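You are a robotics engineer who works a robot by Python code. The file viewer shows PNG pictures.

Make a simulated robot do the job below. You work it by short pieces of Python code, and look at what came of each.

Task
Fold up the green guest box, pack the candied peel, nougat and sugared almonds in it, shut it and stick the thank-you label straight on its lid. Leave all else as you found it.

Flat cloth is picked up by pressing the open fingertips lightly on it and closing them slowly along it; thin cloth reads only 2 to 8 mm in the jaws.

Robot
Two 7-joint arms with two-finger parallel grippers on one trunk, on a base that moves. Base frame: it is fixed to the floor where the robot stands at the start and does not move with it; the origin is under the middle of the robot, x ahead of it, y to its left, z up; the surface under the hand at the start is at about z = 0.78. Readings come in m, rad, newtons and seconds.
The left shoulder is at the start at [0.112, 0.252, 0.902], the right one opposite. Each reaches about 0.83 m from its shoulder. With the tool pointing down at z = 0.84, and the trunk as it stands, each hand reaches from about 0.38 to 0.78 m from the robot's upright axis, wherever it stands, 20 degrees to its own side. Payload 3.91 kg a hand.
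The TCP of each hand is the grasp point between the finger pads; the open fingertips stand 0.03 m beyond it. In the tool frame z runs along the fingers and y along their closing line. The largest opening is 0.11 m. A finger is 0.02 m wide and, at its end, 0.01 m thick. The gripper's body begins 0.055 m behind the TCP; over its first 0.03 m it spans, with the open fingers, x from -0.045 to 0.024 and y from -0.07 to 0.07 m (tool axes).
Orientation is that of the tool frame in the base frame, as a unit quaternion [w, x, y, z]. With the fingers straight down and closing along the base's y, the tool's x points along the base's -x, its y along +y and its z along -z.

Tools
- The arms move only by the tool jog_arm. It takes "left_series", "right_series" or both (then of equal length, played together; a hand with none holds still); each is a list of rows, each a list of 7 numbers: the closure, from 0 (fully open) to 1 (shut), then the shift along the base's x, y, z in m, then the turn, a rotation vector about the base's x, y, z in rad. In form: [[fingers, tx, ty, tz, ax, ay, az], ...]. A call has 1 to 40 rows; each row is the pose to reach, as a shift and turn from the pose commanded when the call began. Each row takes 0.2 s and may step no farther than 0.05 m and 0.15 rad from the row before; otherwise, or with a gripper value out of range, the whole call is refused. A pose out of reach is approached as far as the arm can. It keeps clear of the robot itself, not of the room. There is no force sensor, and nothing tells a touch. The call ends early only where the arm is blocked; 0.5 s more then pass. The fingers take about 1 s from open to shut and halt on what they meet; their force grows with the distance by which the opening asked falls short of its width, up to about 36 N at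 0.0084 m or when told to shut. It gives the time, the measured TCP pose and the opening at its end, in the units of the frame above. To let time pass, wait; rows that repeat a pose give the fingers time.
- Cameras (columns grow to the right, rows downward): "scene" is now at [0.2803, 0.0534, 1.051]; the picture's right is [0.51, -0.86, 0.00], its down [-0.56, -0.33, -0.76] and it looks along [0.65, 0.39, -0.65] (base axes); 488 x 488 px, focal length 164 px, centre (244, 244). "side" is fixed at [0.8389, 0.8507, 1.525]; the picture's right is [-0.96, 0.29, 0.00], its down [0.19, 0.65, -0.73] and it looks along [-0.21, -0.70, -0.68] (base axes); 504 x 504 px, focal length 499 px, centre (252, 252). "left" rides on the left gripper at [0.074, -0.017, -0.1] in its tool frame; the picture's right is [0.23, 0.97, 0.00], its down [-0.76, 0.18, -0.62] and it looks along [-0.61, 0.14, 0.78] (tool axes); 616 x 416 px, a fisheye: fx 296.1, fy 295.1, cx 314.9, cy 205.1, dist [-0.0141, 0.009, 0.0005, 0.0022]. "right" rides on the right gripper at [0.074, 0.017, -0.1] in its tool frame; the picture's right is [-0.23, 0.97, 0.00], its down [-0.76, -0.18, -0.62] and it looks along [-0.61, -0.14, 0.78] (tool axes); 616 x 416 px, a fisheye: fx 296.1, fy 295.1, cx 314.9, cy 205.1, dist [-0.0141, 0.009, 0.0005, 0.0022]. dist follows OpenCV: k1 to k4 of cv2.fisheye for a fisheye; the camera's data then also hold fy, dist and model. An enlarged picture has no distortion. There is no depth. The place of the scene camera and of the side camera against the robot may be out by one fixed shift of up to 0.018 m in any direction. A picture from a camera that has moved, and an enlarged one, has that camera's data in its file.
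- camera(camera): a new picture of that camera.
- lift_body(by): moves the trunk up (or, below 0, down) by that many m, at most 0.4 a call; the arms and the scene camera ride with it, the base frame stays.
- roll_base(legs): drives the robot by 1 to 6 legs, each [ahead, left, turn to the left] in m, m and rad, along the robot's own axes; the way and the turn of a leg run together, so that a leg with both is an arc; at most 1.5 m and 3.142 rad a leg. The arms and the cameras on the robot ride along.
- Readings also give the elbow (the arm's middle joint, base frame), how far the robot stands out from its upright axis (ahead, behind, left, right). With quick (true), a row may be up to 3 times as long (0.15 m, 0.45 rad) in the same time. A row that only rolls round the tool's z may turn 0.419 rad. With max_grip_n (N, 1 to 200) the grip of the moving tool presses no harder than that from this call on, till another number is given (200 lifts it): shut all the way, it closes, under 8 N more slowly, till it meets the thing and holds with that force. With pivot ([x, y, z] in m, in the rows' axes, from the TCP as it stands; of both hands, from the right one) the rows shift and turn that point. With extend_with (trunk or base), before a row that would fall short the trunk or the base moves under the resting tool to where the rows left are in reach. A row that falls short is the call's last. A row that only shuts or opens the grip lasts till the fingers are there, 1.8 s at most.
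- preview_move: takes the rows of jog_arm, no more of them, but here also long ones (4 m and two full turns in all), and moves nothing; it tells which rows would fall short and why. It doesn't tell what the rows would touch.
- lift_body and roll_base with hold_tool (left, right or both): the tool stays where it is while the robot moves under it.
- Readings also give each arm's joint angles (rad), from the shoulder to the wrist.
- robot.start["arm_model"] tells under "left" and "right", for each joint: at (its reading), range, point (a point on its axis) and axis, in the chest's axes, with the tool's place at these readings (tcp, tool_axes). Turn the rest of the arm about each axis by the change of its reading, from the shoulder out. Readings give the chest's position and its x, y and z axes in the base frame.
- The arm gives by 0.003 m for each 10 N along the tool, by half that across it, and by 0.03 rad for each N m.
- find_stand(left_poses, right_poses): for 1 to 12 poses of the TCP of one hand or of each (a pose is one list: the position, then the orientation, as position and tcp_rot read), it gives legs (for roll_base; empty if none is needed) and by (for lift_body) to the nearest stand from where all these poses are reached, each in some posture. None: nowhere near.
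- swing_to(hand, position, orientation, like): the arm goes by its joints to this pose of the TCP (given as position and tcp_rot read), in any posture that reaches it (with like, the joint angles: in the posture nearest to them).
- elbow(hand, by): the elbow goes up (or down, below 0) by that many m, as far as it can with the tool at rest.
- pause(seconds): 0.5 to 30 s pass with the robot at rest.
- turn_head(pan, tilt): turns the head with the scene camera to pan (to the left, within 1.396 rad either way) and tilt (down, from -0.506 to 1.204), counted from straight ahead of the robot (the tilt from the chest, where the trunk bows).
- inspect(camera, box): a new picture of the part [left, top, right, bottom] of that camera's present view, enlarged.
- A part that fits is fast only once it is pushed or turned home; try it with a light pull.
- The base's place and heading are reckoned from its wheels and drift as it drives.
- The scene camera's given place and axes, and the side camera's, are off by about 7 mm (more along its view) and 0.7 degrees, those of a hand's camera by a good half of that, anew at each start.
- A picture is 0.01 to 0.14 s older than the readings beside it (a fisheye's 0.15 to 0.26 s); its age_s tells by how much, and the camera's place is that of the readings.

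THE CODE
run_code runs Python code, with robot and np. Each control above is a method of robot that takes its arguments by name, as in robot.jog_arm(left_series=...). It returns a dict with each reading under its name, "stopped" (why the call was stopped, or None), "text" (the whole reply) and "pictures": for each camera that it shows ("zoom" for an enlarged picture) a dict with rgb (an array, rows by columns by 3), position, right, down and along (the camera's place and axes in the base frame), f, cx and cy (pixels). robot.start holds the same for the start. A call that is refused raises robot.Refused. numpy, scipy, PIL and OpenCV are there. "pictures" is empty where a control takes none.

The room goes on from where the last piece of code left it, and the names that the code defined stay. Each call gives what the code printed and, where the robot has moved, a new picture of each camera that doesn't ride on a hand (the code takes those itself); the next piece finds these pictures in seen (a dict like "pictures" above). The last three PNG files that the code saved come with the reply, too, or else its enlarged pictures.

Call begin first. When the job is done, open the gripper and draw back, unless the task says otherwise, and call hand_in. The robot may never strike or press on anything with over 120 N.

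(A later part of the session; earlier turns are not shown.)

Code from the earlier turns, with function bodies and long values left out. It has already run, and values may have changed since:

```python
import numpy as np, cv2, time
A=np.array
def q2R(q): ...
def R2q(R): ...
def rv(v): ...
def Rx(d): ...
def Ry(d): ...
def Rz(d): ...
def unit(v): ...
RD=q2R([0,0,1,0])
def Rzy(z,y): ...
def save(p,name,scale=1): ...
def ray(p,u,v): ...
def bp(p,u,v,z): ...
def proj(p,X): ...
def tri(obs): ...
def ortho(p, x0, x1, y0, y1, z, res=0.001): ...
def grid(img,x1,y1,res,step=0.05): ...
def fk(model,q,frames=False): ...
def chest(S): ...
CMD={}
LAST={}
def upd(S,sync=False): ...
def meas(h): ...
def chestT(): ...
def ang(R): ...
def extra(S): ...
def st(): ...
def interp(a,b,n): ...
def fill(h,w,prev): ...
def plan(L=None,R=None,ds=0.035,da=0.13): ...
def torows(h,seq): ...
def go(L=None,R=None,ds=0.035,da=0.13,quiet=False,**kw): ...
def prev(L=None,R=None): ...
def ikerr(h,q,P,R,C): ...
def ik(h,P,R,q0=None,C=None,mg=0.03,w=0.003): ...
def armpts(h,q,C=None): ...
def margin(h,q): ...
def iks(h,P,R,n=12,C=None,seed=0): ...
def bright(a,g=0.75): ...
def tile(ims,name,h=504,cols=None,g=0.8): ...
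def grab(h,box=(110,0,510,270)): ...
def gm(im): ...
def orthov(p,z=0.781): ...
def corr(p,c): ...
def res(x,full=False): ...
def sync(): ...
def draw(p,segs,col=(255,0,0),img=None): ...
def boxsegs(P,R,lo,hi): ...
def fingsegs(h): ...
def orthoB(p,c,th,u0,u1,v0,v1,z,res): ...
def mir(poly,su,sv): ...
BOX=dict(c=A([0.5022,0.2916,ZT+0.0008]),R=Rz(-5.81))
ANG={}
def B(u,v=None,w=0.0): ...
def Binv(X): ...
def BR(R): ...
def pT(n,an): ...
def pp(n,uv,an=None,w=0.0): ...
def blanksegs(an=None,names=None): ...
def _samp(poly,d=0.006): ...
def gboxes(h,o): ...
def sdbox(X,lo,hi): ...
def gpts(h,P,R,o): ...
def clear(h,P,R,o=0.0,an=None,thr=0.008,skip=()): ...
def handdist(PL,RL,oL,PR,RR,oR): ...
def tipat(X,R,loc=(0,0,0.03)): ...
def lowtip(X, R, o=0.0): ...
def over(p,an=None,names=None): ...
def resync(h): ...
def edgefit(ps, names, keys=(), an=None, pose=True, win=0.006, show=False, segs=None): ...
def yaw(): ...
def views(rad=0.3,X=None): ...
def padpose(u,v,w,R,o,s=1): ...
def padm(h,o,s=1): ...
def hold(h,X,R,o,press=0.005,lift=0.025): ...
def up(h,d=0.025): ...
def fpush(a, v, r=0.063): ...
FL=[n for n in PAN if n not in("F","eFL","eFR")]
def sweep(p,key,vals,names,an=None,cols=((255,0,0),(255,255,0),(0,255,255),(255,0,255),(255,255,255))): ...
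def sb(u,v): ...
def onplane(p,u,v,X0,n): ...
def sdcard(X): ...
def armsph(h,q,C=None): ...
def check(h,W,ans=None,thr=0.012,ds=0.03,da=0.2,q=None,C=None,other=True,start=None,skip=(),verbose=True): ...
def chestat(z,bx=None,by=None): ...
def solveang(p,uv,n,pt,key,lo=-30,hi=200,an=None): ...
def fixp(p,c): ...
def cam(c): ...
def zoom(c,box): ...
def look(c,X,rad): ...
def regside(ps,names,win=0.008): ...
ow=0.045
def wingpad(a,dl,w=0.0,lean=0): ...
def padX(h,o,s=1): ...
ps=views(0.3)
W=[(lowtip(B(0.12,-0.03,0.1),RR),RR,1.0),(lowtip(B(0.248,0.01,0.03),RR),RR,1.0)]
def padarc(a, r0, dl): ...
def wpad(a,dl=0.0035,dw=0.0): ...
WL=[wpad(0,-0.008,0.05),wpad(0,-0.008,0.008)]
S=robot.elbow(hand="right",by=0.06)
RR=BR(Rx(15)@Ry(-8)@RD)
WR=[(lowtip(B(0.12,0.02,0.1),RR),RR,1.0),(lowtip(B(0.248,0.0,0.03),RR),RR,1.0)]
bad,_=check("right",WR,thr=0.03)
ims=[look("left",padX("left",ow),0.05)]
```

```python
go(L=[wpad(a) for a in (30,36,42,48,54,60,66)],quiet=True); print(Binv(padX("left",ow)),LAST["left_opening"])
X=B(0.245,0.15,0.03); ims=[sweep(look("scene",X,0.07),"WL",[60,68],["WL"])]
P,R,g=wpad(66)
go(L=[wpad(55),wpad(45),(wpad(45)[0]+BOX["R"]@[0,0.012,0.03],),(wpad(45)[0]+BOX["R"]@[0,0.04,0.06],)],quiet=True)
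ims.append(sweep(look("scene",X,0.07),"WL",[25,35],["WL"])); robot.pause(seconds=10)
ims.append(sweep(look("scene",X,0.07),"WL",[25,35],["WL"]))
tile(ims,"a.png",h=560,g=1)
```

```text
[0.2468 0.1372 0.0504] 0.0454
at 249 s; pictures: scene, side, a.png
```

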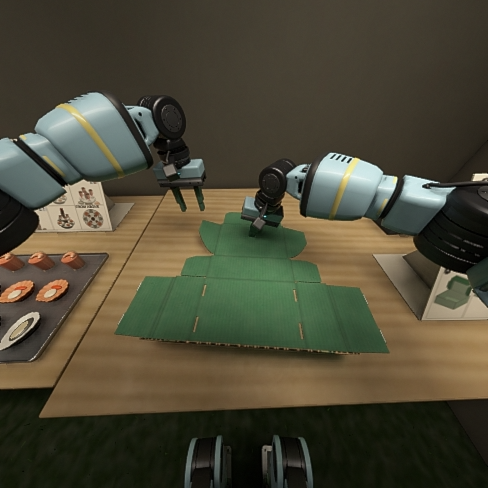

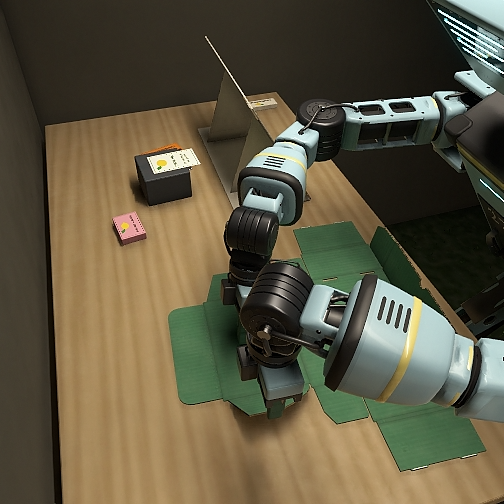

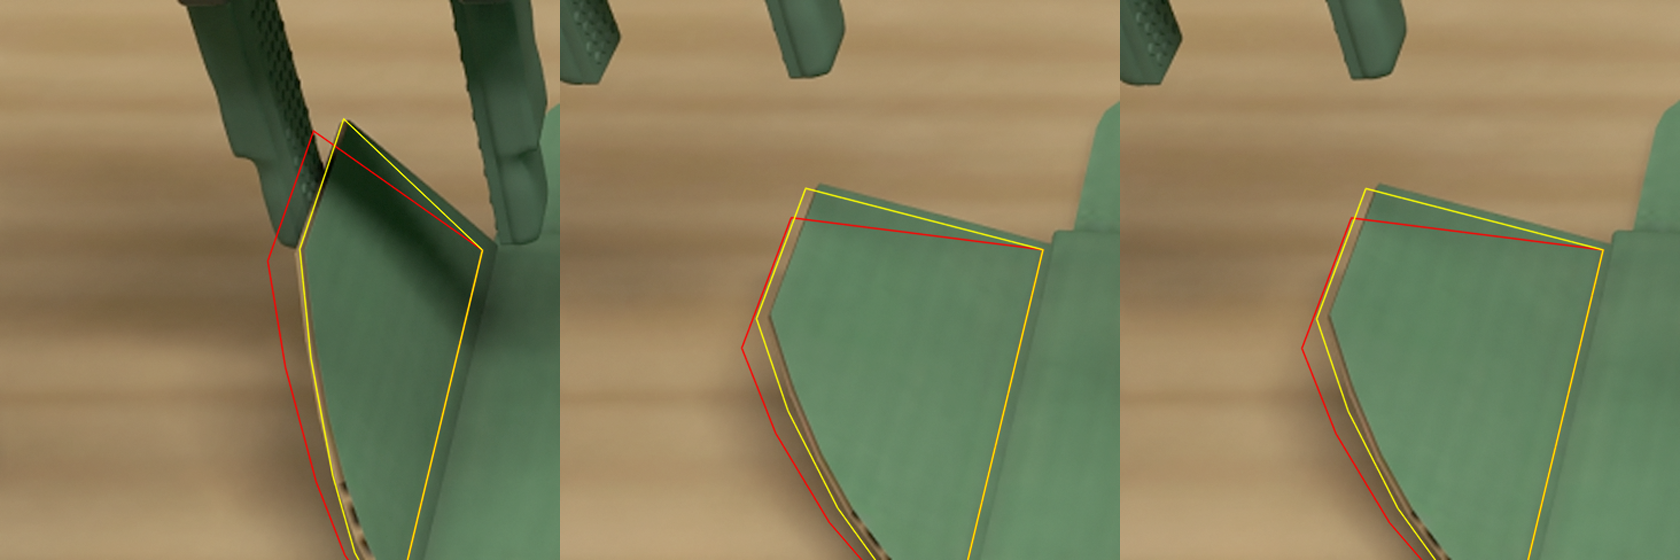

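```python
ANG["WL"]=35
up("right",0.03); sync()
RR=BR(Rx(20)@Rz(90)@RD)
WR=[(CMD["right"][0]+[-0.05,0,0.08],),(lowtip(B(-0.005,-0.02,0.12),RR,0.06),RR,1-0.06/0.11)]; check("right",WR); go(R=WR,quiet=True)
ps=views(0.3); edgefit(ps,[n for n in FL if n!="WL"])
def fork(n,uv,zd,an,o,sg=1,back=0.0,off=0.0):
    # fingertips at flat point uv of panel n, fingers along flat direction zd, tool y = sg * panel's inner normal
    R,t=pT(n,{**ANG,**an}); Rw=BOX["R"]@R; Rt=Rzy(Rw@A([zd[0],zd[1],0.]),sg*Rw[:,2])
    return (tipat(pp(n,uv,{**ANG,**an})+off*Rw[:,2],Rt,(0,0,0.03+back)),Rt,1-o/0.11)
def zpsi(psi,s=1): return (-np.cos(np.radians(psi)),-s*np.sin(np.radians(psi)))
for sg in (1,-1):
  for psi in (85,60):
    print("sg",sg,"psi",psi)
    W=[fork("WL",(0.245,0.15),zpsi(psi),{},0.012,sg,0.045),fork("WL",(0.245,0.15),zpsi(psi),{},0.012,sg)]
    b,q=check("left",[(W[0][0]+[0,0,0.08],W[0][1],W[0][2])]+W,other=False,thr=0.005)
    aa=[10,30,50,70,90,110,125,140]; ans=[{"B":a,"WL":max(35-a/2,5)} for a in aa]
    check("left",[fork("WL",(0.245,0.15),zpsi(psi),an,0.003,sg) for an in ans],ans,q=q,start=W[-1],other=False,thr=0.005,skip=("WL",))
```

```text
check right {} q [ 2.34  0.55 -1.44  2.14  1.77 -1.33  0.1 ]
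fit n 85 med mm 0.2 c [0.4445 0.3441 0.781 ] yaw -3.03 {}
sg 1 psi 85
check left {'ik': (-0.245, 0)} q [ 2.02  0.11 -1.89  0.06  2.83 -1.72  2.94]
check left {'ik': (-1.0519, 3), 'arm-tray': (0.0003, 7), 'hand-tray': (0.0037, 7)} q [ 0.66  1.31 -0.44  2.29  2.83 -0.7   0.53]
sg 1 psi 60
check left {'ik': (-0.7493, 0)} q [ 2.05  0.13 -1.92  0.19  2.79 -1.84  2.97]
check left {'ik': (-0.2421, 7)} q [ 2.03  1.57 -1.82  2.48  2.79 -0.29  0.65]
sg -1 psi 85
check left {} q [ 1.86  0.44 -1.15  0.79  2.13 -1.46  0.14]
check left {'arm-tray': (-0.0323, 7), 'hand-tray': (0.0037, 7), 'arm-tab': (-0.0116, 7), 'IL-cam': (0.0046, 7)} q [ 0.45  0.8   0.04  2.29  2.22 -1.04 -2.01]
sg -1 psi 60
check left {'ik': (-0.6067, 1)} q [ 1.99  0.13 -1.22  0.19  2.11 -1.89 -0.12]
check left {'ik': (-0.242, 7)} q [ 0.89  1.56 -0.68  2.48  2.75 -0.29 -2.46]
at 254 s; pictures: scene, side, 435_zoom.png, 437_zoom.png
```

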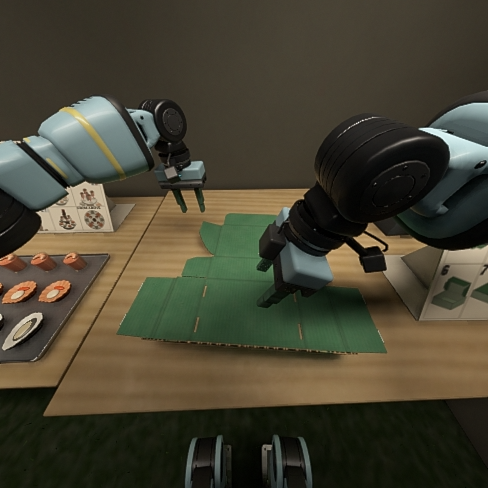

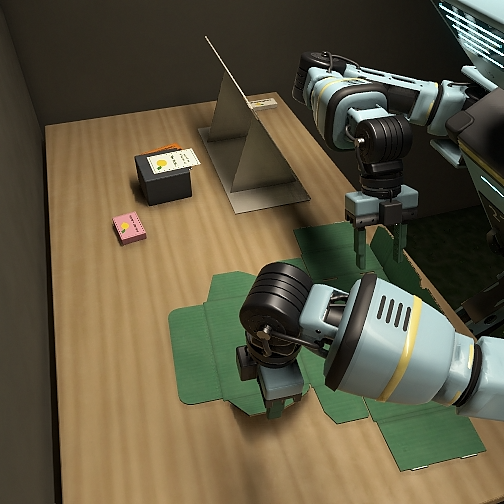

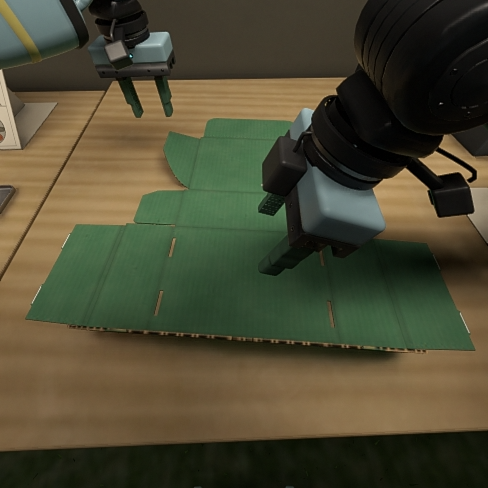

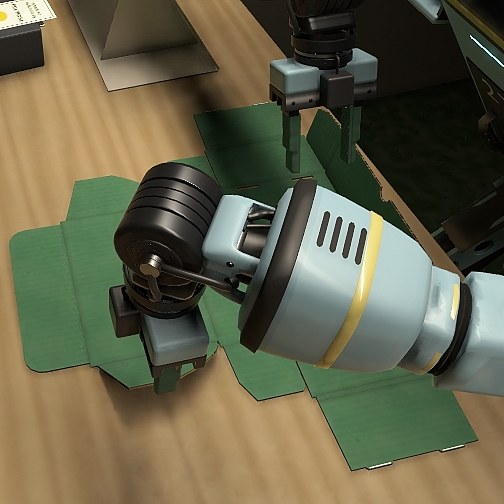

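```python
def wfork(a,lid=0,o=0.003,back=0.0,e=34,om=None,yawz=0,uv=(0.247,0.147)):
    th=np.radians(a+lid); z=Rz(yawz)@A([0,-np.cos(np.radians(e)),-np.sin(np.radians(e))]); d=A([np.cos(th),0,np.sin(th)]); nl=A([-np.sin(th),0,np.cos(th)])
    w=np.degrees(np.arctan2(-z@nl,-z[1])); an={**ANG,"B":a,"lid":lid,"WL":w}
    R,t=pT("WL",an); Rt=Rzy(BOX["R"]@z,-(BOX["R"]@R)[:,2])
    return (tipat(pp("WL",uv,an),Rt,(0,0,0.03+back)),Rt,1-o/0.11),{"B":a,"lid":lid,"WL":w}
W0=[wfork(0,o=0.013,back=0.05)[0],wfork(0,o=0.013)[0]]; W0=[(W0[0][0]+[0,0,0.08],)+W0[0][1:]]+W0
b,q=check("left",W0,thr=0.01)
aa=[10,30,50,70,90,110,125,140]; WA=[wfork(a) for a in aa]; print([round(w[1]["WL"]) for w in WA])
b,q=check("left",[w[0] for w in WA],[w[1] for w in WA],q=q,start=W0[-1],other=False,thr=0.02,skip=("WL",)); print(armpts("left",q))
Ph=lowtip(B(-0.005,0.02,0),RR,0.06)
for a in (80,90,95,100): print(a,clear("right",Ph,RR,0.06,{**ANG,"B":a},skip=("base",)),handdist(*wfork(a)[0][:2],0.003,Ph,RR,0.06))
```

```text
check left {'WL-tip+': (0.0071, 2), 'WL-tip-': (0.0053, 2), 'WL-sh+': (0.0077, 2), 'WL-sh-': (0.0053, 2)} q [ 1.82  0.51 -1.14  0.94  2.13 -1.32  0.19]
[34, 30, 23, 13, 0, -13, -21, -27]
check left {'ik': (0.0198, 7)} q [ 1.35  1.19 -0.63  2.33  2.06 -1.08 -1.66]
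[[0.1216 0.5284 1.0239]
 [0.1215 0.5984 1.0239]
 [0.1466 0.6911 0.9966]
 [0.2341 0.9009 0.9373]
 [0.3109 0.838  0.9637]
 [0.4201 0.6711 1.0259]
 [0.4178 0.6256 0.9951]]
80 [('table', 'tip+', 1.0), ('table', 'tip-', 1.0)] (0.143, 'w2')
90 [('table', 'tip+', 1.0), ('table', 'tip-', 1.0)] (0.136, 'motor')
95 [('table', 'tip+', 1.0), ('table', 'tip-', 1.0)] (0.132, 'motor')
100 [('lid', 'body', -0.6), ('lid', 'wrist', 6.0), ('lid', 'w2', -7.3), ('T', 'w2', -11.4), ('WR', 'w2', -1.1), ('table', 'tip+', 1.0), ('table', 'tip-', 1.0)] (0.129, 'motor')
at 254 s; pictures: none, as the robot has not moved
```

```python
go(R=[(lowtip(B(-0.005,0.02,0.1),RR,0.06),RR)],quiet=True); hold("right",B(-0.005,0.02,0),RR,0.06,press=0.005)
go(L=W0[:2],quiet=True); resync("left"); go(L=[W0[1]],quiet=True)
X=B(0.247,0.16,0.035); i1=over(look("scene",X,0.09),None,["WL"])
go(L=[W0[2]],ds=0.02); i2=over(look("scene",X,0.06),None,["WL"]); i3=over(look("left",X,0.05),None,["WL"])
tile([i1,i2,i3],"a.png",h=560,g=0.9); print(LAST["left_elbow"])
```

```text
L [0.699  0.4962 0.82  ] err mm [-0.9 -0.2  1.8] rot deg [ 0.  -0.  -0.2] open 0.0129 q [ 1.81  0.5  -1.12  0.94  2.11 -1.33  0.19]
R [0.4422 0.3546 0.8136] err mm [2.2 0.5 5. ] rot deg [ 0.  -0.1 -0.1] open 0.0593 q [ 2.14  0.44 -1.65  2.1   1.44 -1.16  0.16]
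[0.4126, 0.7359, 0.9319]
at 262 s; pictures: scene, side, a.png
```

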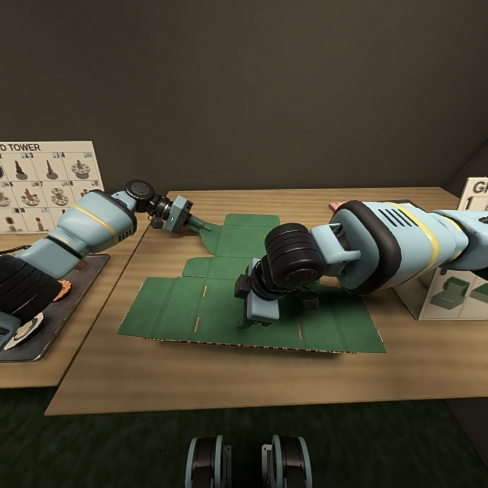

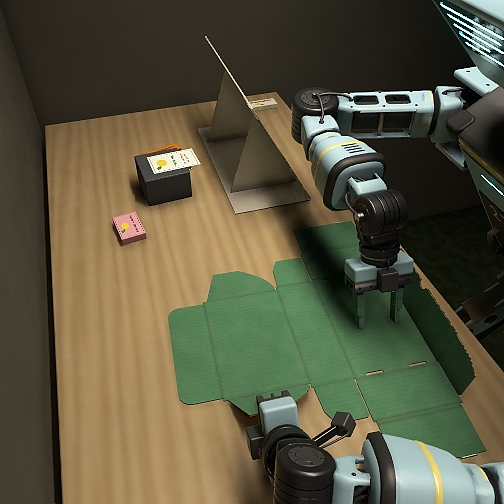

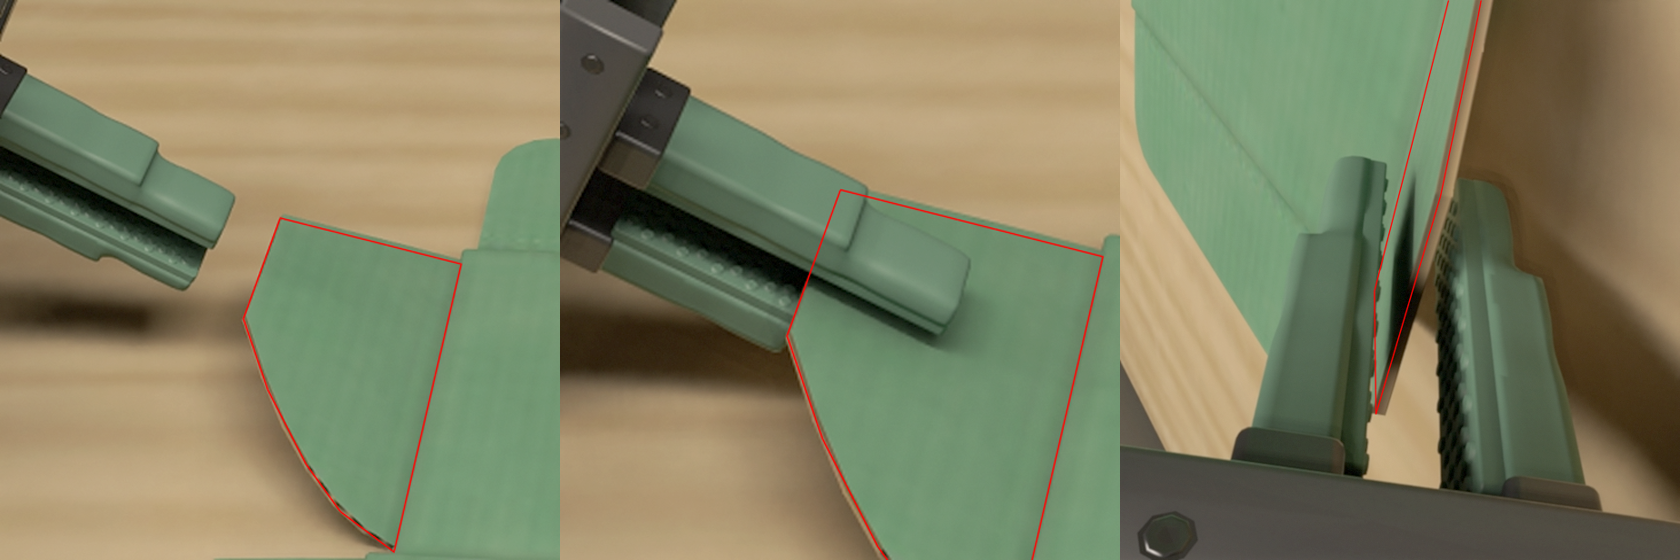

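```python
BK=["B","lid","T","WL","WR","eBL","eBR"]
go(L=[wfork(0,o=0.003)[0]]*2,quiet=True); print(LAST["left_opening"])
go(L=[wfork(a)[0] for a in range(4,41,4)]); print(LAST["left_elbow"])
an={**ANG,**wfork(40)[1]}; ims=[over(look("side",B(0.15,0,0.08),0.25),an,BK),over(look("scene",B(0.15,0.05,0.08),0.22),an,BK)]
tile(ims,"a.png",h=650,g=0.9)
```

```text
0.0028
L [0.6496 0.5002 0.9202] err mm [-0.1 -1.   0.6] rot deg [ 0.5 -0.4 -0.1] open 0.0037 q [ 1.86  0.68 -1.02  1.34  2.08 -1.34 -0.1 ]
R [0.4426 0.3546 0.814 ] err mm [2.6 0.5 5.4] rot deg [-0.  -0.4  0. ] open 0.0593 q [ 2.14  0.44 -1.64  2.1   1.44 -1.17  0.17]
[0.3869, 0.7883, 0.9583]
at 265 s; pictures: scene, side, a.png
```

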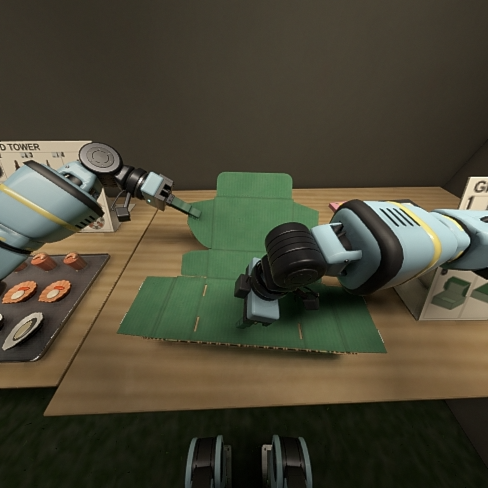

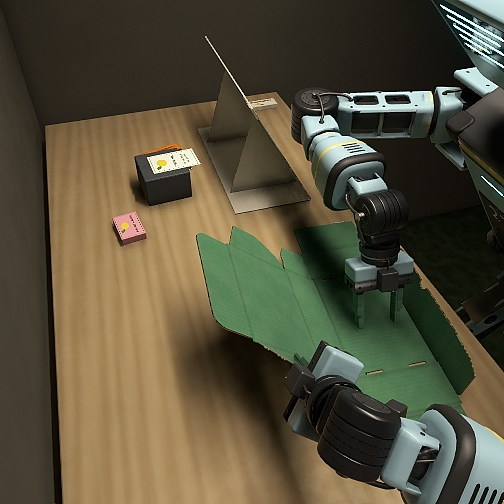

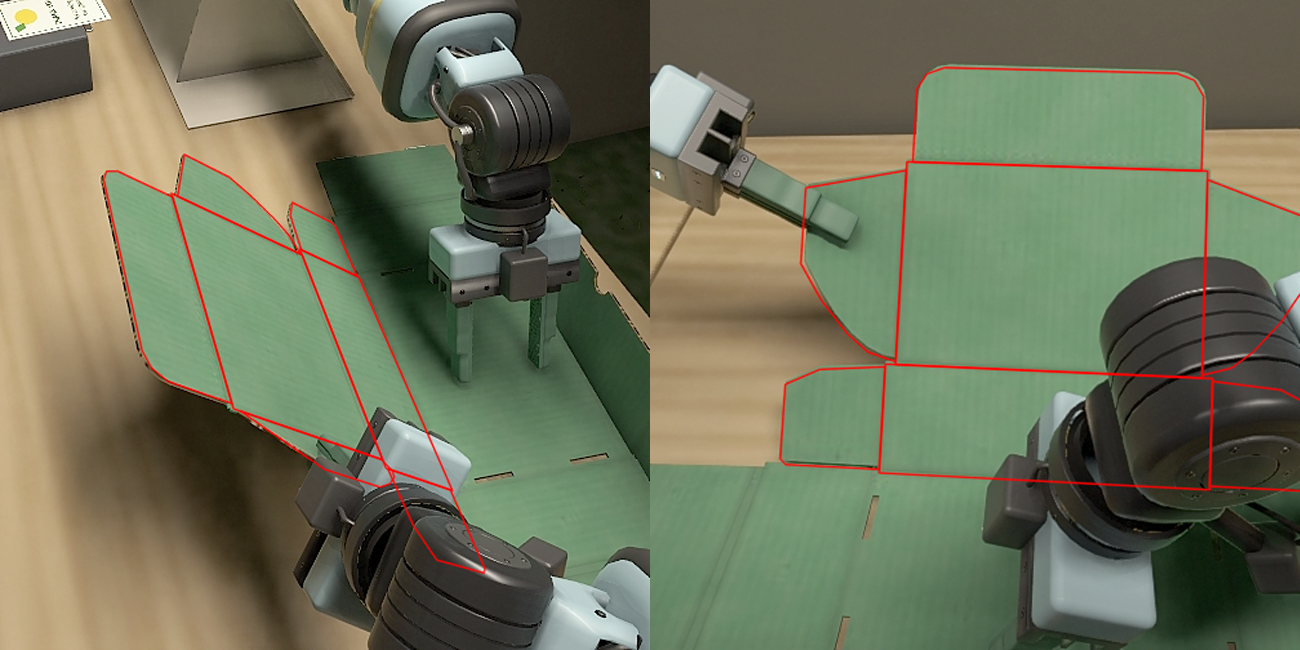

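```python
go(L=[wfork(a)[0] for a in range(45,91,5)]); 
go(L=[wfork(a)[0] for a in range(85,54,-5)],quiet=True); ANG.update(wfork(55)[1])
up("right",0.03); resync("right")
RR=BR(Rx(15)@Rz(90)@RD)
WR=[(lowtip(B(0.0,-0.10,0.05),RR,0.08),RR,1-0.08/0.11)]; check("right",WR); go(R=WR,quiet=True)
S=robot.lift_body(by=0.11,hold_tool="both"); upd(S); print(extra(S),S["chest position"]); st(); CMD["left"]=meas("left"); CMD["right"]=meas("right")
S=robot.turn_head(pan=0.0,tilt=0.85)
WR=[(lowtip(B(0.0,-0.225,0.03),RR,0.10),RR,1-0.10/0.11)]; check("right",WR,thr=0.03)
Ph=lowtip(B(0.0,-0.225,0),RR,0.1)
for a in (110,120,130,140,145): print(a,clear("right",Ph,RR,0.1,{**ANG,"B":a},thr=0.02,skip=("base","IR","rR","SR")))
ps=views(0.3); edgefit(ps,["IL","IR"]); tile([over(p) for p in ps],"a.png",h=650,g=0.9)
```

```text
L [0.531  0.5138 0.9697] err mm [0.  2.2 2.4] rot deg [ 0.1 -0.4  0.4] open 0.004 q [ 1.73  0.94 -0.83  1.88  2.1  -1.28 -0.76]
R [0.4413 0.3533 0.8158] err mm [ 1.3 -0.8  7.2] rot deg [-0.1 -0.1 -0. ] open 0.0593 q [ 2.14  0.44 -1.64  2.1   1.45 -1.17  0.16]
check right {} q [ 2.26  0.77 -1.59  2.26  1.65 -1.3  -0.03]
[] [0.0861, 0.3451, 1.1369]
L [0.6164 0.5038 0.9429] err mm [-0.8 -0.8 -1.3] rot deg [ 0.1 -0.   0. ] open 0.0027 q [ 1.6   0.72 -1.06  1.39  2.08 -1.24 -0.47]
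R [0.4395 0.2353 0.861 ] err mm [ 0.7 -1.2 -1.6] rot deg [0.  0.1 0. ] open 0.0806 q [ 1.99  0.74 -1.78  2.16  1.42 -1.13 -0.08]
check right {'ik': (0.0199, 0), 'F-tip+': (0.0262, 0), 'F-sh+': (0.0261, 0), 'eFR-tip+': (0.0236, 0), 'eFR-sh+': (0.023, 0)} q [ 1.98  1.12 -1.83  2.21  1.45 -1.09 -0.43]
110 [('table', 'tip+', 1.0), ('table', 'tip-', 1.0)]
120 [('table', 'tip+', 1.0), ('table', 'tip-', 1.0)]
130 [('table', 'tip+', 1.0), ('table', 'tip-', 1.0)]
140 [('table', 'tip+', 1.0), ('table', 'tip-', 1.0)]
145 [('table', 'tip+', 1.0), ('table', 'tip-', 1.0)]
fit n 42 med mm 0.53 c [0.444  0.3413 0.781 ] yaw -2.15 {}
at 275 s; pictures: scene, side, a.png
```

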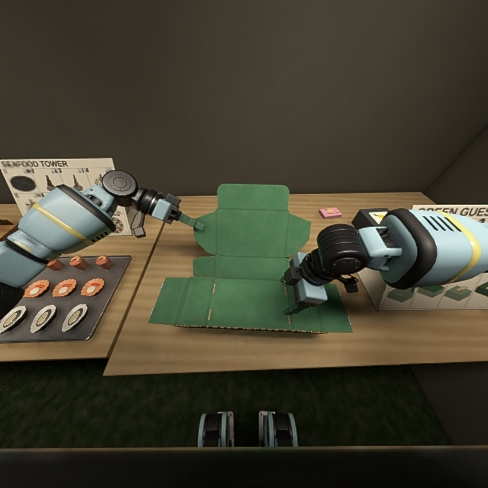

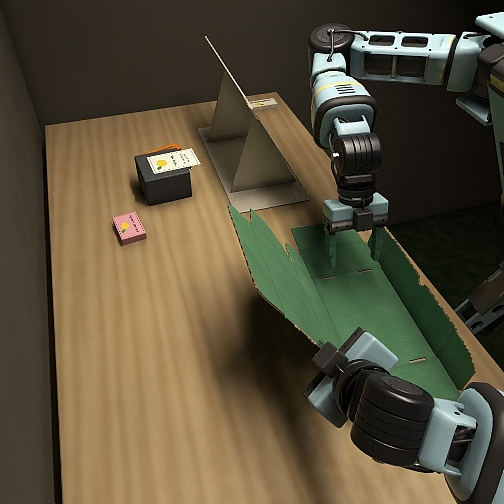

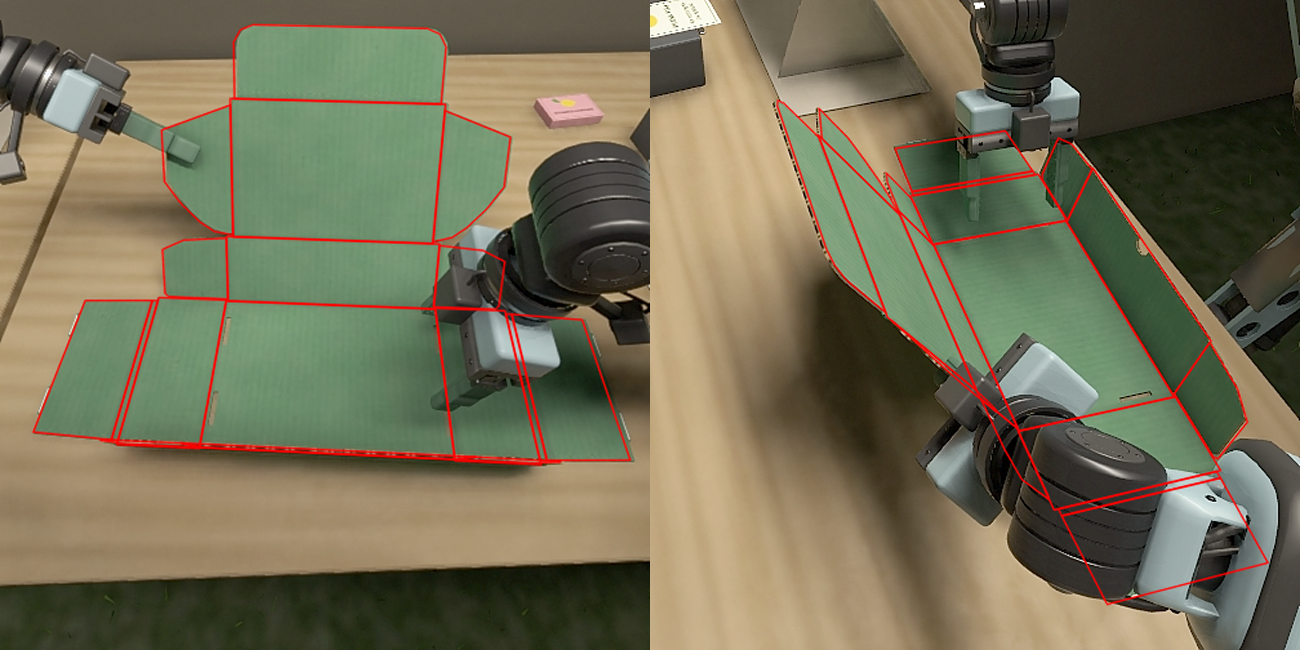

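```python
hold("right",B(0.0,-0.225,0),RR,0.10,press=0.006)
aa=list(range(60,141,5)); WA=[wfork(a) for a in aa]
b,q=check("left",[w[0] for w in WA[::2]],[w[1] for w in WA[::2]],thr=0.015,skip=("WL",))
assert all(v[0]>0.008 for v in b.values())
go(L=[w[0] for w in WA[:11]],quiet=True); an={**ANG,**WA[10][1]}; ims=[over(look("side",B(0.03,0,0.08),0.25),an)]
go(L=[w[0] for w in WA[11:]]); an={**ANG,**WA[-1][1]}; ims+=[over(look("side",B(0.0,0,0.08),0.25),an),over(look("scene",B(0.0,0,0.05),0.25),an)]
go(L=[wfork(a)[0] for a in range(135,84,-5)],quiet=True); ANG.update(wfork(85)[1])
tile(ims,"a.png",h=560,g=0.9)
```

```text
check left {} q [ 1.11  1.17 -0.85  2.23  1.93 -0.92 -1.88]
L [0.4086 0.5117 0.9213] err mm [-0.1  1.1  1.7] rot deg [-0.3 -0.6  0.3] open 0.004 q [ 1.09  1.17 -0.83  2.24  1.92 -0.91 -1.88]
R [0.4353 0.1083 0.8146] err mm [ 0.2 -0.4  7. ] rot deg [ 0.5 -0.1  0.2] open 0.1006 q [ 1.9   1.1  -1.84  2.16  1.41 -1.03 -0.46]
at 285 s; pictures: scene, side, a.png
```

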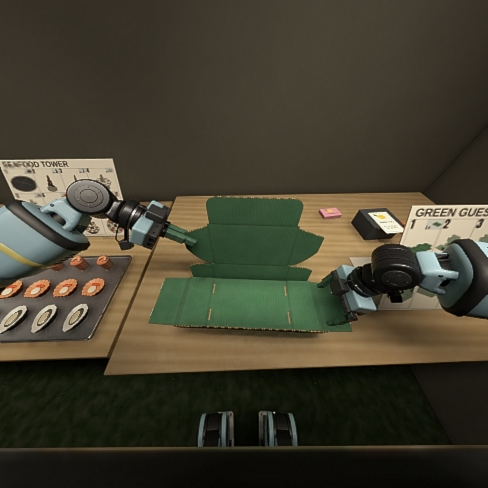

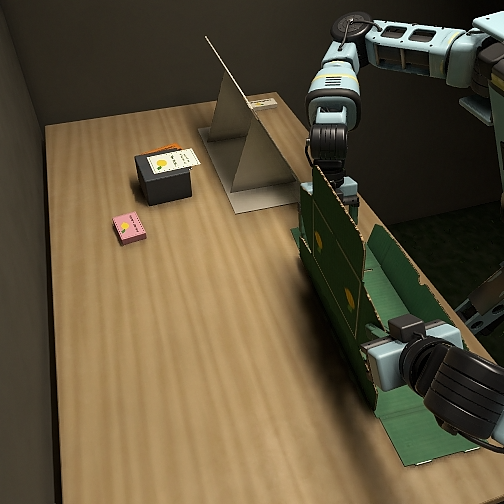

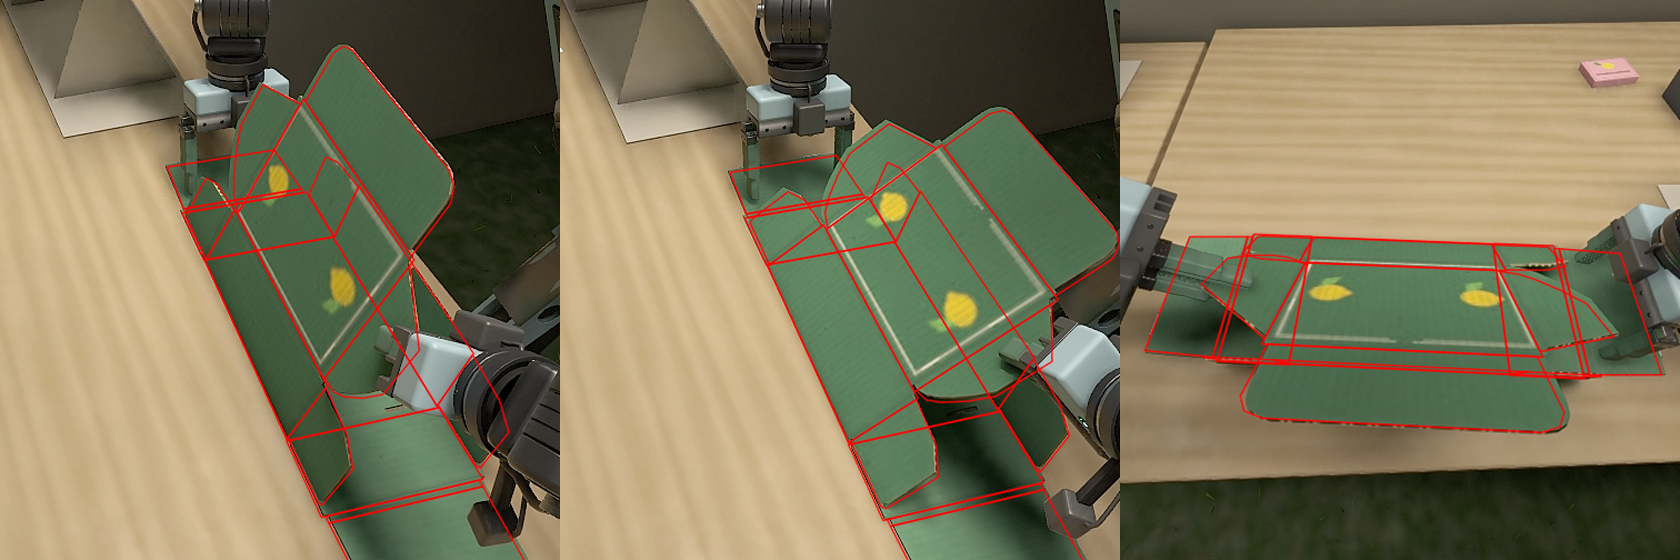

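```python
go(L=[wfork(85,o=0.045)[0]]*2,quiet=True)
go(L=[wfork(85,o=0.045,back=0.07)[0]],quiet=True); t0=LAST["t"]
def snap(): return [look("side",B(0.09,0,0.15),0.24),look("scene",B(0.09,0,0.12),0.22)]
ps=snap(); ANG["WL"]=0
d=edgefit(ps,["T","WR","WL","eBL","eBR"],keys=["B","lid","WL"],an={**ANG,"B":85},pose=False,win=0.02); i1=over(ps[0],d,BK)
robot.pause(seconds=15); ps=snap()
d=edgefit(ps,["T","WR","WL","eBL","eBR"],keys=["B","lid","WL"],an=d,pose=False,win=0.02)
tile([i1]+[over(p,d,BK) for p in ps],"a.png",h=560,g=0.9)
```

```text
fit n 44 med mm 0.2 c [0.444  0.3413 0.781 ] yaw -2.15 {'B': np.float64(85.6), 'lid': np.float64(-0.6), 'WL': np.float64(0.2)}
fit n 44 med mm 0.2 c [0.444  0.3413 0.781 ] yaw -2.15 {'B': np.float64(85.7), 'lid': np.float64(-0.6), 'WL': np.float64(-0.1)}
at 302 s; pictures: scene, side, a.png
```

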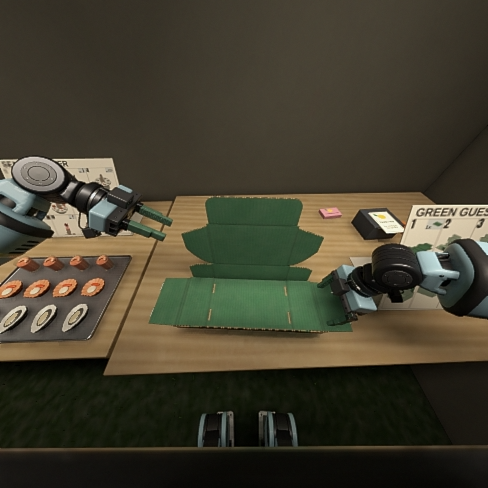

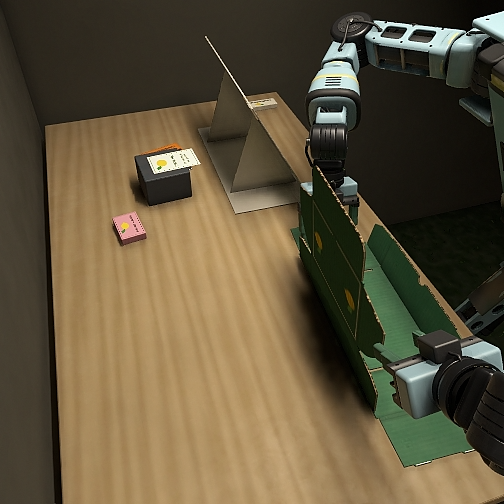

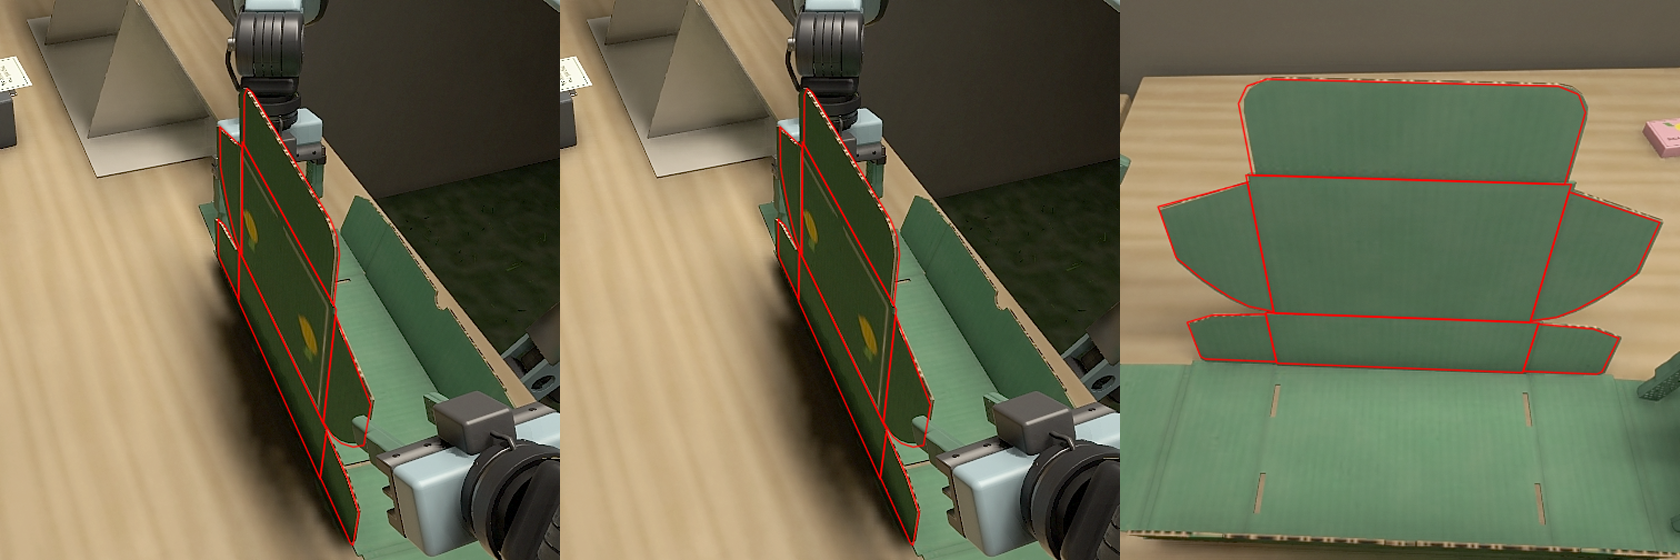

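```python
ANG.update(d); ANG["WL"]=0
RL=BR(RD)
def fpushL(a,v=0.10,r=0.063,R=None):
    R=RL if R is None else R
    s,c=np.sin(np.radians(a)),np.cos(np.radians(a)); u=-0.0775-r*c-0.001*s; w=r*s-0.001*c
    return (tipat(B(u,v,w),R,(-0.01,0,0.03)),R,1.0)
W=[(B(0.0,0.27,0.2),BR(Rx(-30)@Rz(-45)@RD),1.0),(B(-0.125,0.10,0.17),RL,1.0),(B(-0.125,0.10,0.095),RL,1.0)]; check("left",W); go(L=W,quiet=True); resync("left")
aa=[78,88,100,110,120,128,134,139]; W=[fpushL(a) for a in aa]; check("left",W,[{"F":a} for a in aa]); go(L=W,quiet=True)
go(L=[fpushL(a) for a in (128,115,100,88,80)]+[(B(-0.125,0.10,0.13),),(B(-0.09,0.2,0.18),)],quiet=True)
def mF(a0=85):
    ps=[look("side",B(-0.08,-0.15,0.05),0.07),look("scene",B(-0.08,0.0,0.04),0.22),look("left",B(-0.08,0.15,0.04),0.08)]
    return ps
ps=mF(); tile([sweep(p,"F",[80,90],["F","eFR","eFL"]) for p in ps],"a.png",h=560,g=1)
```

```text
check left {'ik': (-0.0039, 1), 'jlim': (0.006, 1)} q [ 1.71  0.54 -1.51  2.45  1.3  -1.72  1.84]
check left {'F-tip+': (-0.0022, 0), 'F-tip-': (-0.0022, 0), 'eFL-tip+': (0.007, 0)} q [ 1.78  0.56 -1.57  2.17  1.3  -1.59  1.57]
at 311 s; pictures: scene, side, a.png
```

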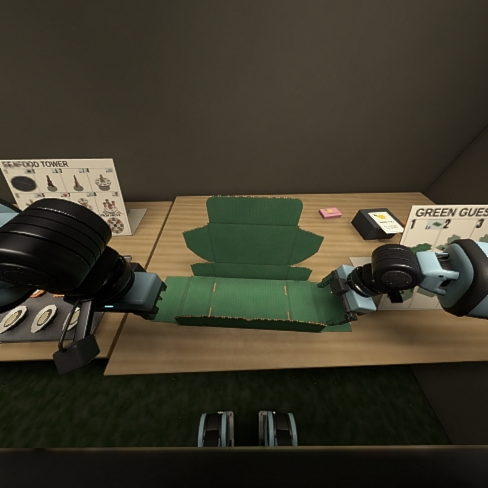

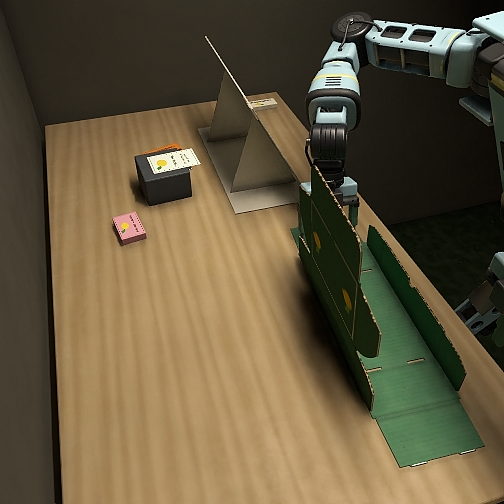

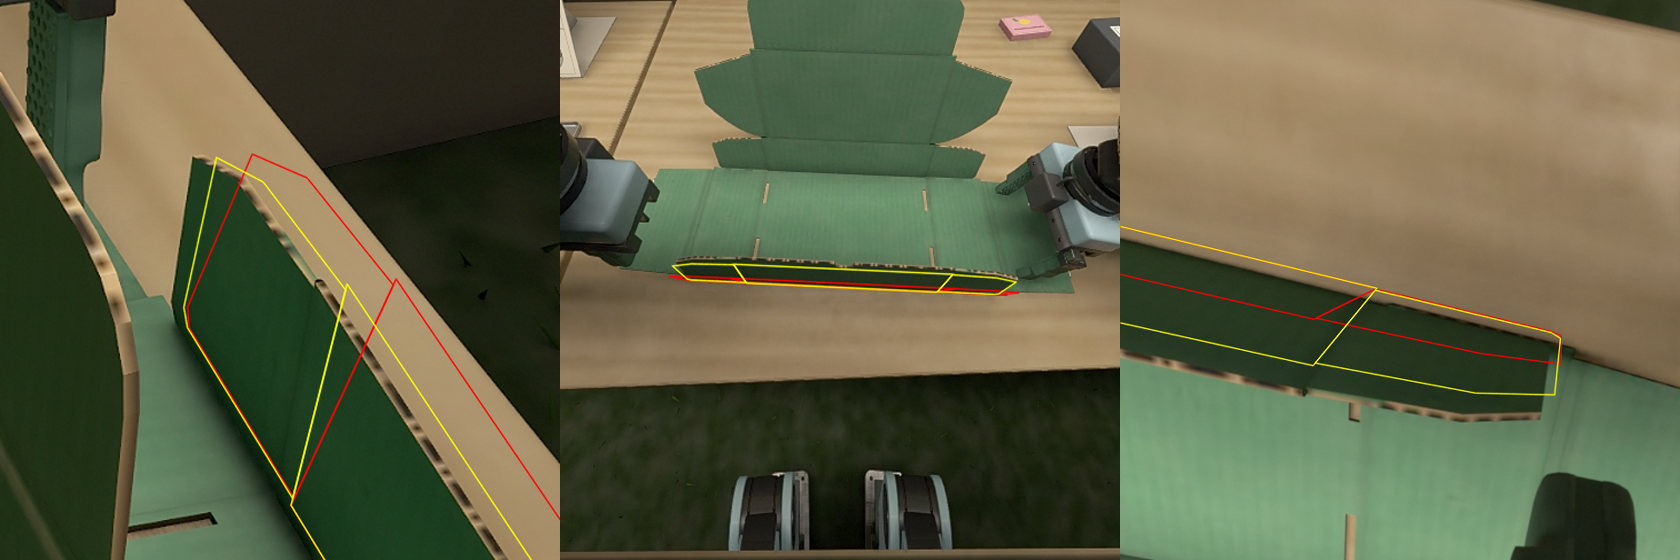

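```python
go(L=[(B(-0.02,0.28,0.2),)],quiet=True)
def fitall(keys,names,win=0.008,rad=0.3):
    ps=[look("scene",B(0.02,0,0.03),rad),look("side",B(0.02,0.03,0.06),rad)]
    d=edgefit(ps,names,keys=keys,win=win); ANG.update({k:float(d[k]) for k in keys}); return ps
ps=fitall(["B","lid"],["IL","IR","T","WL","WR","eBL","eBR"]); 
def mF(): return [look("side",B(-0.08,-0.15,0.05),0.05),look("scene",B(-0.08,0.15,0.04),0.06)]
p0=mF(); ims=[sweep(p,"F",[85,95],["F","eFR","eFL"]) for p in p0]
def fout(a,r=0.063):
    s,c=np.sin(np.radians(a)),np.cos(np.radians(a)); return (tipat(B(-0.0775-r*c+0.001*s,0.10,r*s+0.001*c),RL,(0.01,0,0.03)),RL,1.0)
W=[(B(-0.035,0.10,0.16),RL),(B(-0.035,0.10,0.095),RL),fout(95),fout(80),fout(70)]; check("left",W[:2]); go(L=W,quiet=True)
go(L=[fout(85),fout(100),(B(-0.04,0.10,0.16),RL),(B(-0.02,0.28,0.2),)],quiet=True)
p1=mF(); ims+=[sweep(p,"F",[85,95],["F","eFR","eFL"]) for p in p1]; tile(ims,"a.png",h=500,cols=2,g=1)
```

```text
fit n 112 med mm 0.2 c [0.4459 0.3385 0.781 ] yaw -2.35 {'B': np.float64(85.9), 'lid': np.float64(-1.4)}
check left {} q [ 1.79  0.55 -1.5   2.16  1.35 -1.63  1.55]
at 318 s; pictures: scene, side, a.png
```

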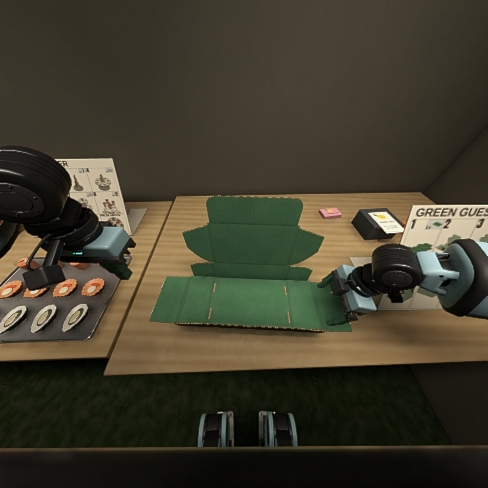

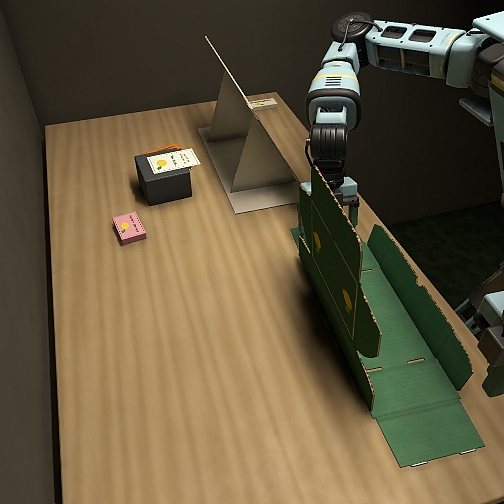

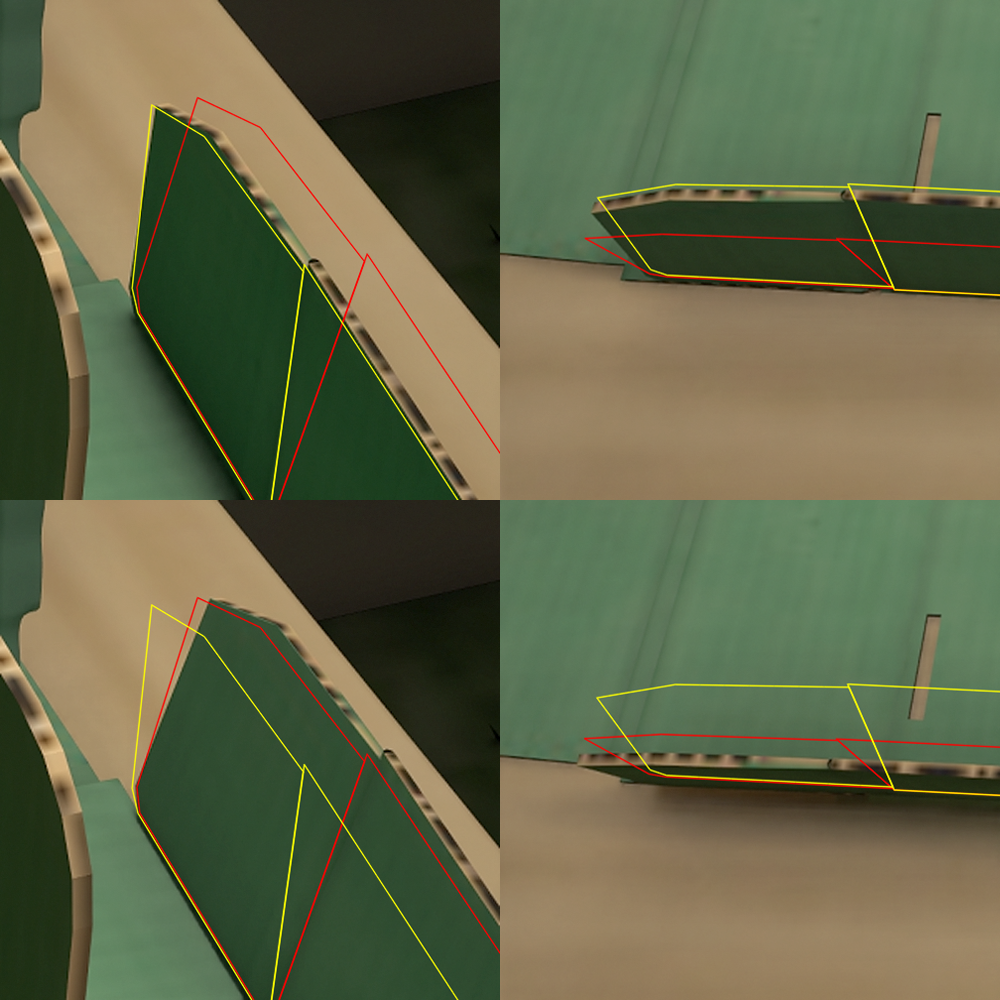

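```python
ANG["F"]=81
W=[(B(-0.115,0.12,0.16),RL,1.0),(B(-0.115,0.10,0.095),RL,1.0)]; go(L=W,quiet=True); resync("left")
go(L=[fpushL(a) for a in (80,90,100,110,120,128,134)],quiet=True)
go(L=[fpushL(a) for a in (125,112,100,88,80)]+[(B(-0.115,0.10,0.13),),(B(-0.06,0.27,0.17),)],quiet=True); ANG["F"]=88
lib8=r'''
def push(n,uv,an,R,side=-1,gap=0.0):
    # shut fingertips just touching panel n (side -1: its outer face) around flat point uv
    an={**ANG,**an}; Rp,t=pT(n,an); nrm=side*(BOX["R"]@Rp)[:,2]; X=pp(n,uv,an)
    h=max(-(R@[a,b,0])@nrm for a in(-.01,.01) for b in(-.0095,.0095))
    return (tipat(X+nrm*(h+0.001+gap),R),R,1.0)
def leanR(du,dv,base=None):
    # tool whose top leans by du, dv (degrees) toward +u, +v
    z=-unit([np.tan(np.radians(du)),np.tan(np.radians(dv)),1]); ax=np.cross([0,0,-1],z); s=np.linalg.norm(ax)
    return BR((rv(ax/s*np.arcsin(s)) if s>1e-9 else np.eye(3))@(RD if base is None else base))
def run(h,W,ans=None,thr=0.006,skip=(),ok=(),**kw):
    bad,q=check(h,W,ans,thr=thr,skip=skip)
    hard={k:v for k,v in bad.items() if v[0]<0.003 and not any(k.startswith(o) for o in ok)}
    if hard: raise RuntimeError("not run: %s"%hard)
    return go(**{h[0].upper():W},**kw)
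'''
open("lib8.py","w").write(lib8); exec(lib8)
def earW(n,aa,dv):
    s=1 if n[2]=="L" else -1; f=-1 if n[1]=="F" else 1
    return [push(n,(f*(0.0775+0.018),s*0.171),{n:a},leanR(f*np.interp(a,[0,60,140],[14,8,-10]),s*dv)) for a in aa]
aa=[-14,0,15,30,45,60,75,90,105,120,132,140]; W=earW("eFL",aa,28)
W0=[(W[0][0]+[0,0.03,0.1],W[0][1],1.0),W[0]]; b,q=check("left",W0); check("left",W[1:],[{"eFL":a} for a in aa[1:]],q=q,start=W0[-1])
tile([sweep(p,"F",[85,95],["F","eFR","eFL"]) for p in mF()],"a.png",h=450,g=1)
```

```text
check left {'ik': (-0.3728, 0), 'jlim': (0.006, 0)} q [ 1.53  1.21 -1.64  2.48  0.97 -0.85  1.29]
check left {'ik': (-0.0315, 0), 'jlim': (0.006, 0), 'eFL-tip+': (0.0011, 0), 'eFL-tip-': (0.0004, 6), 'eFL-sh+': (0.0053, 0), 'eFL-sh-': (0.0058, 0), 'SL-tip+': (0.0117, 2)} q [ 1.69  0.78 -1.57  2.06  1.56 -1.07  1.15]
at 326 s; pictures: scene, side, a.png
```

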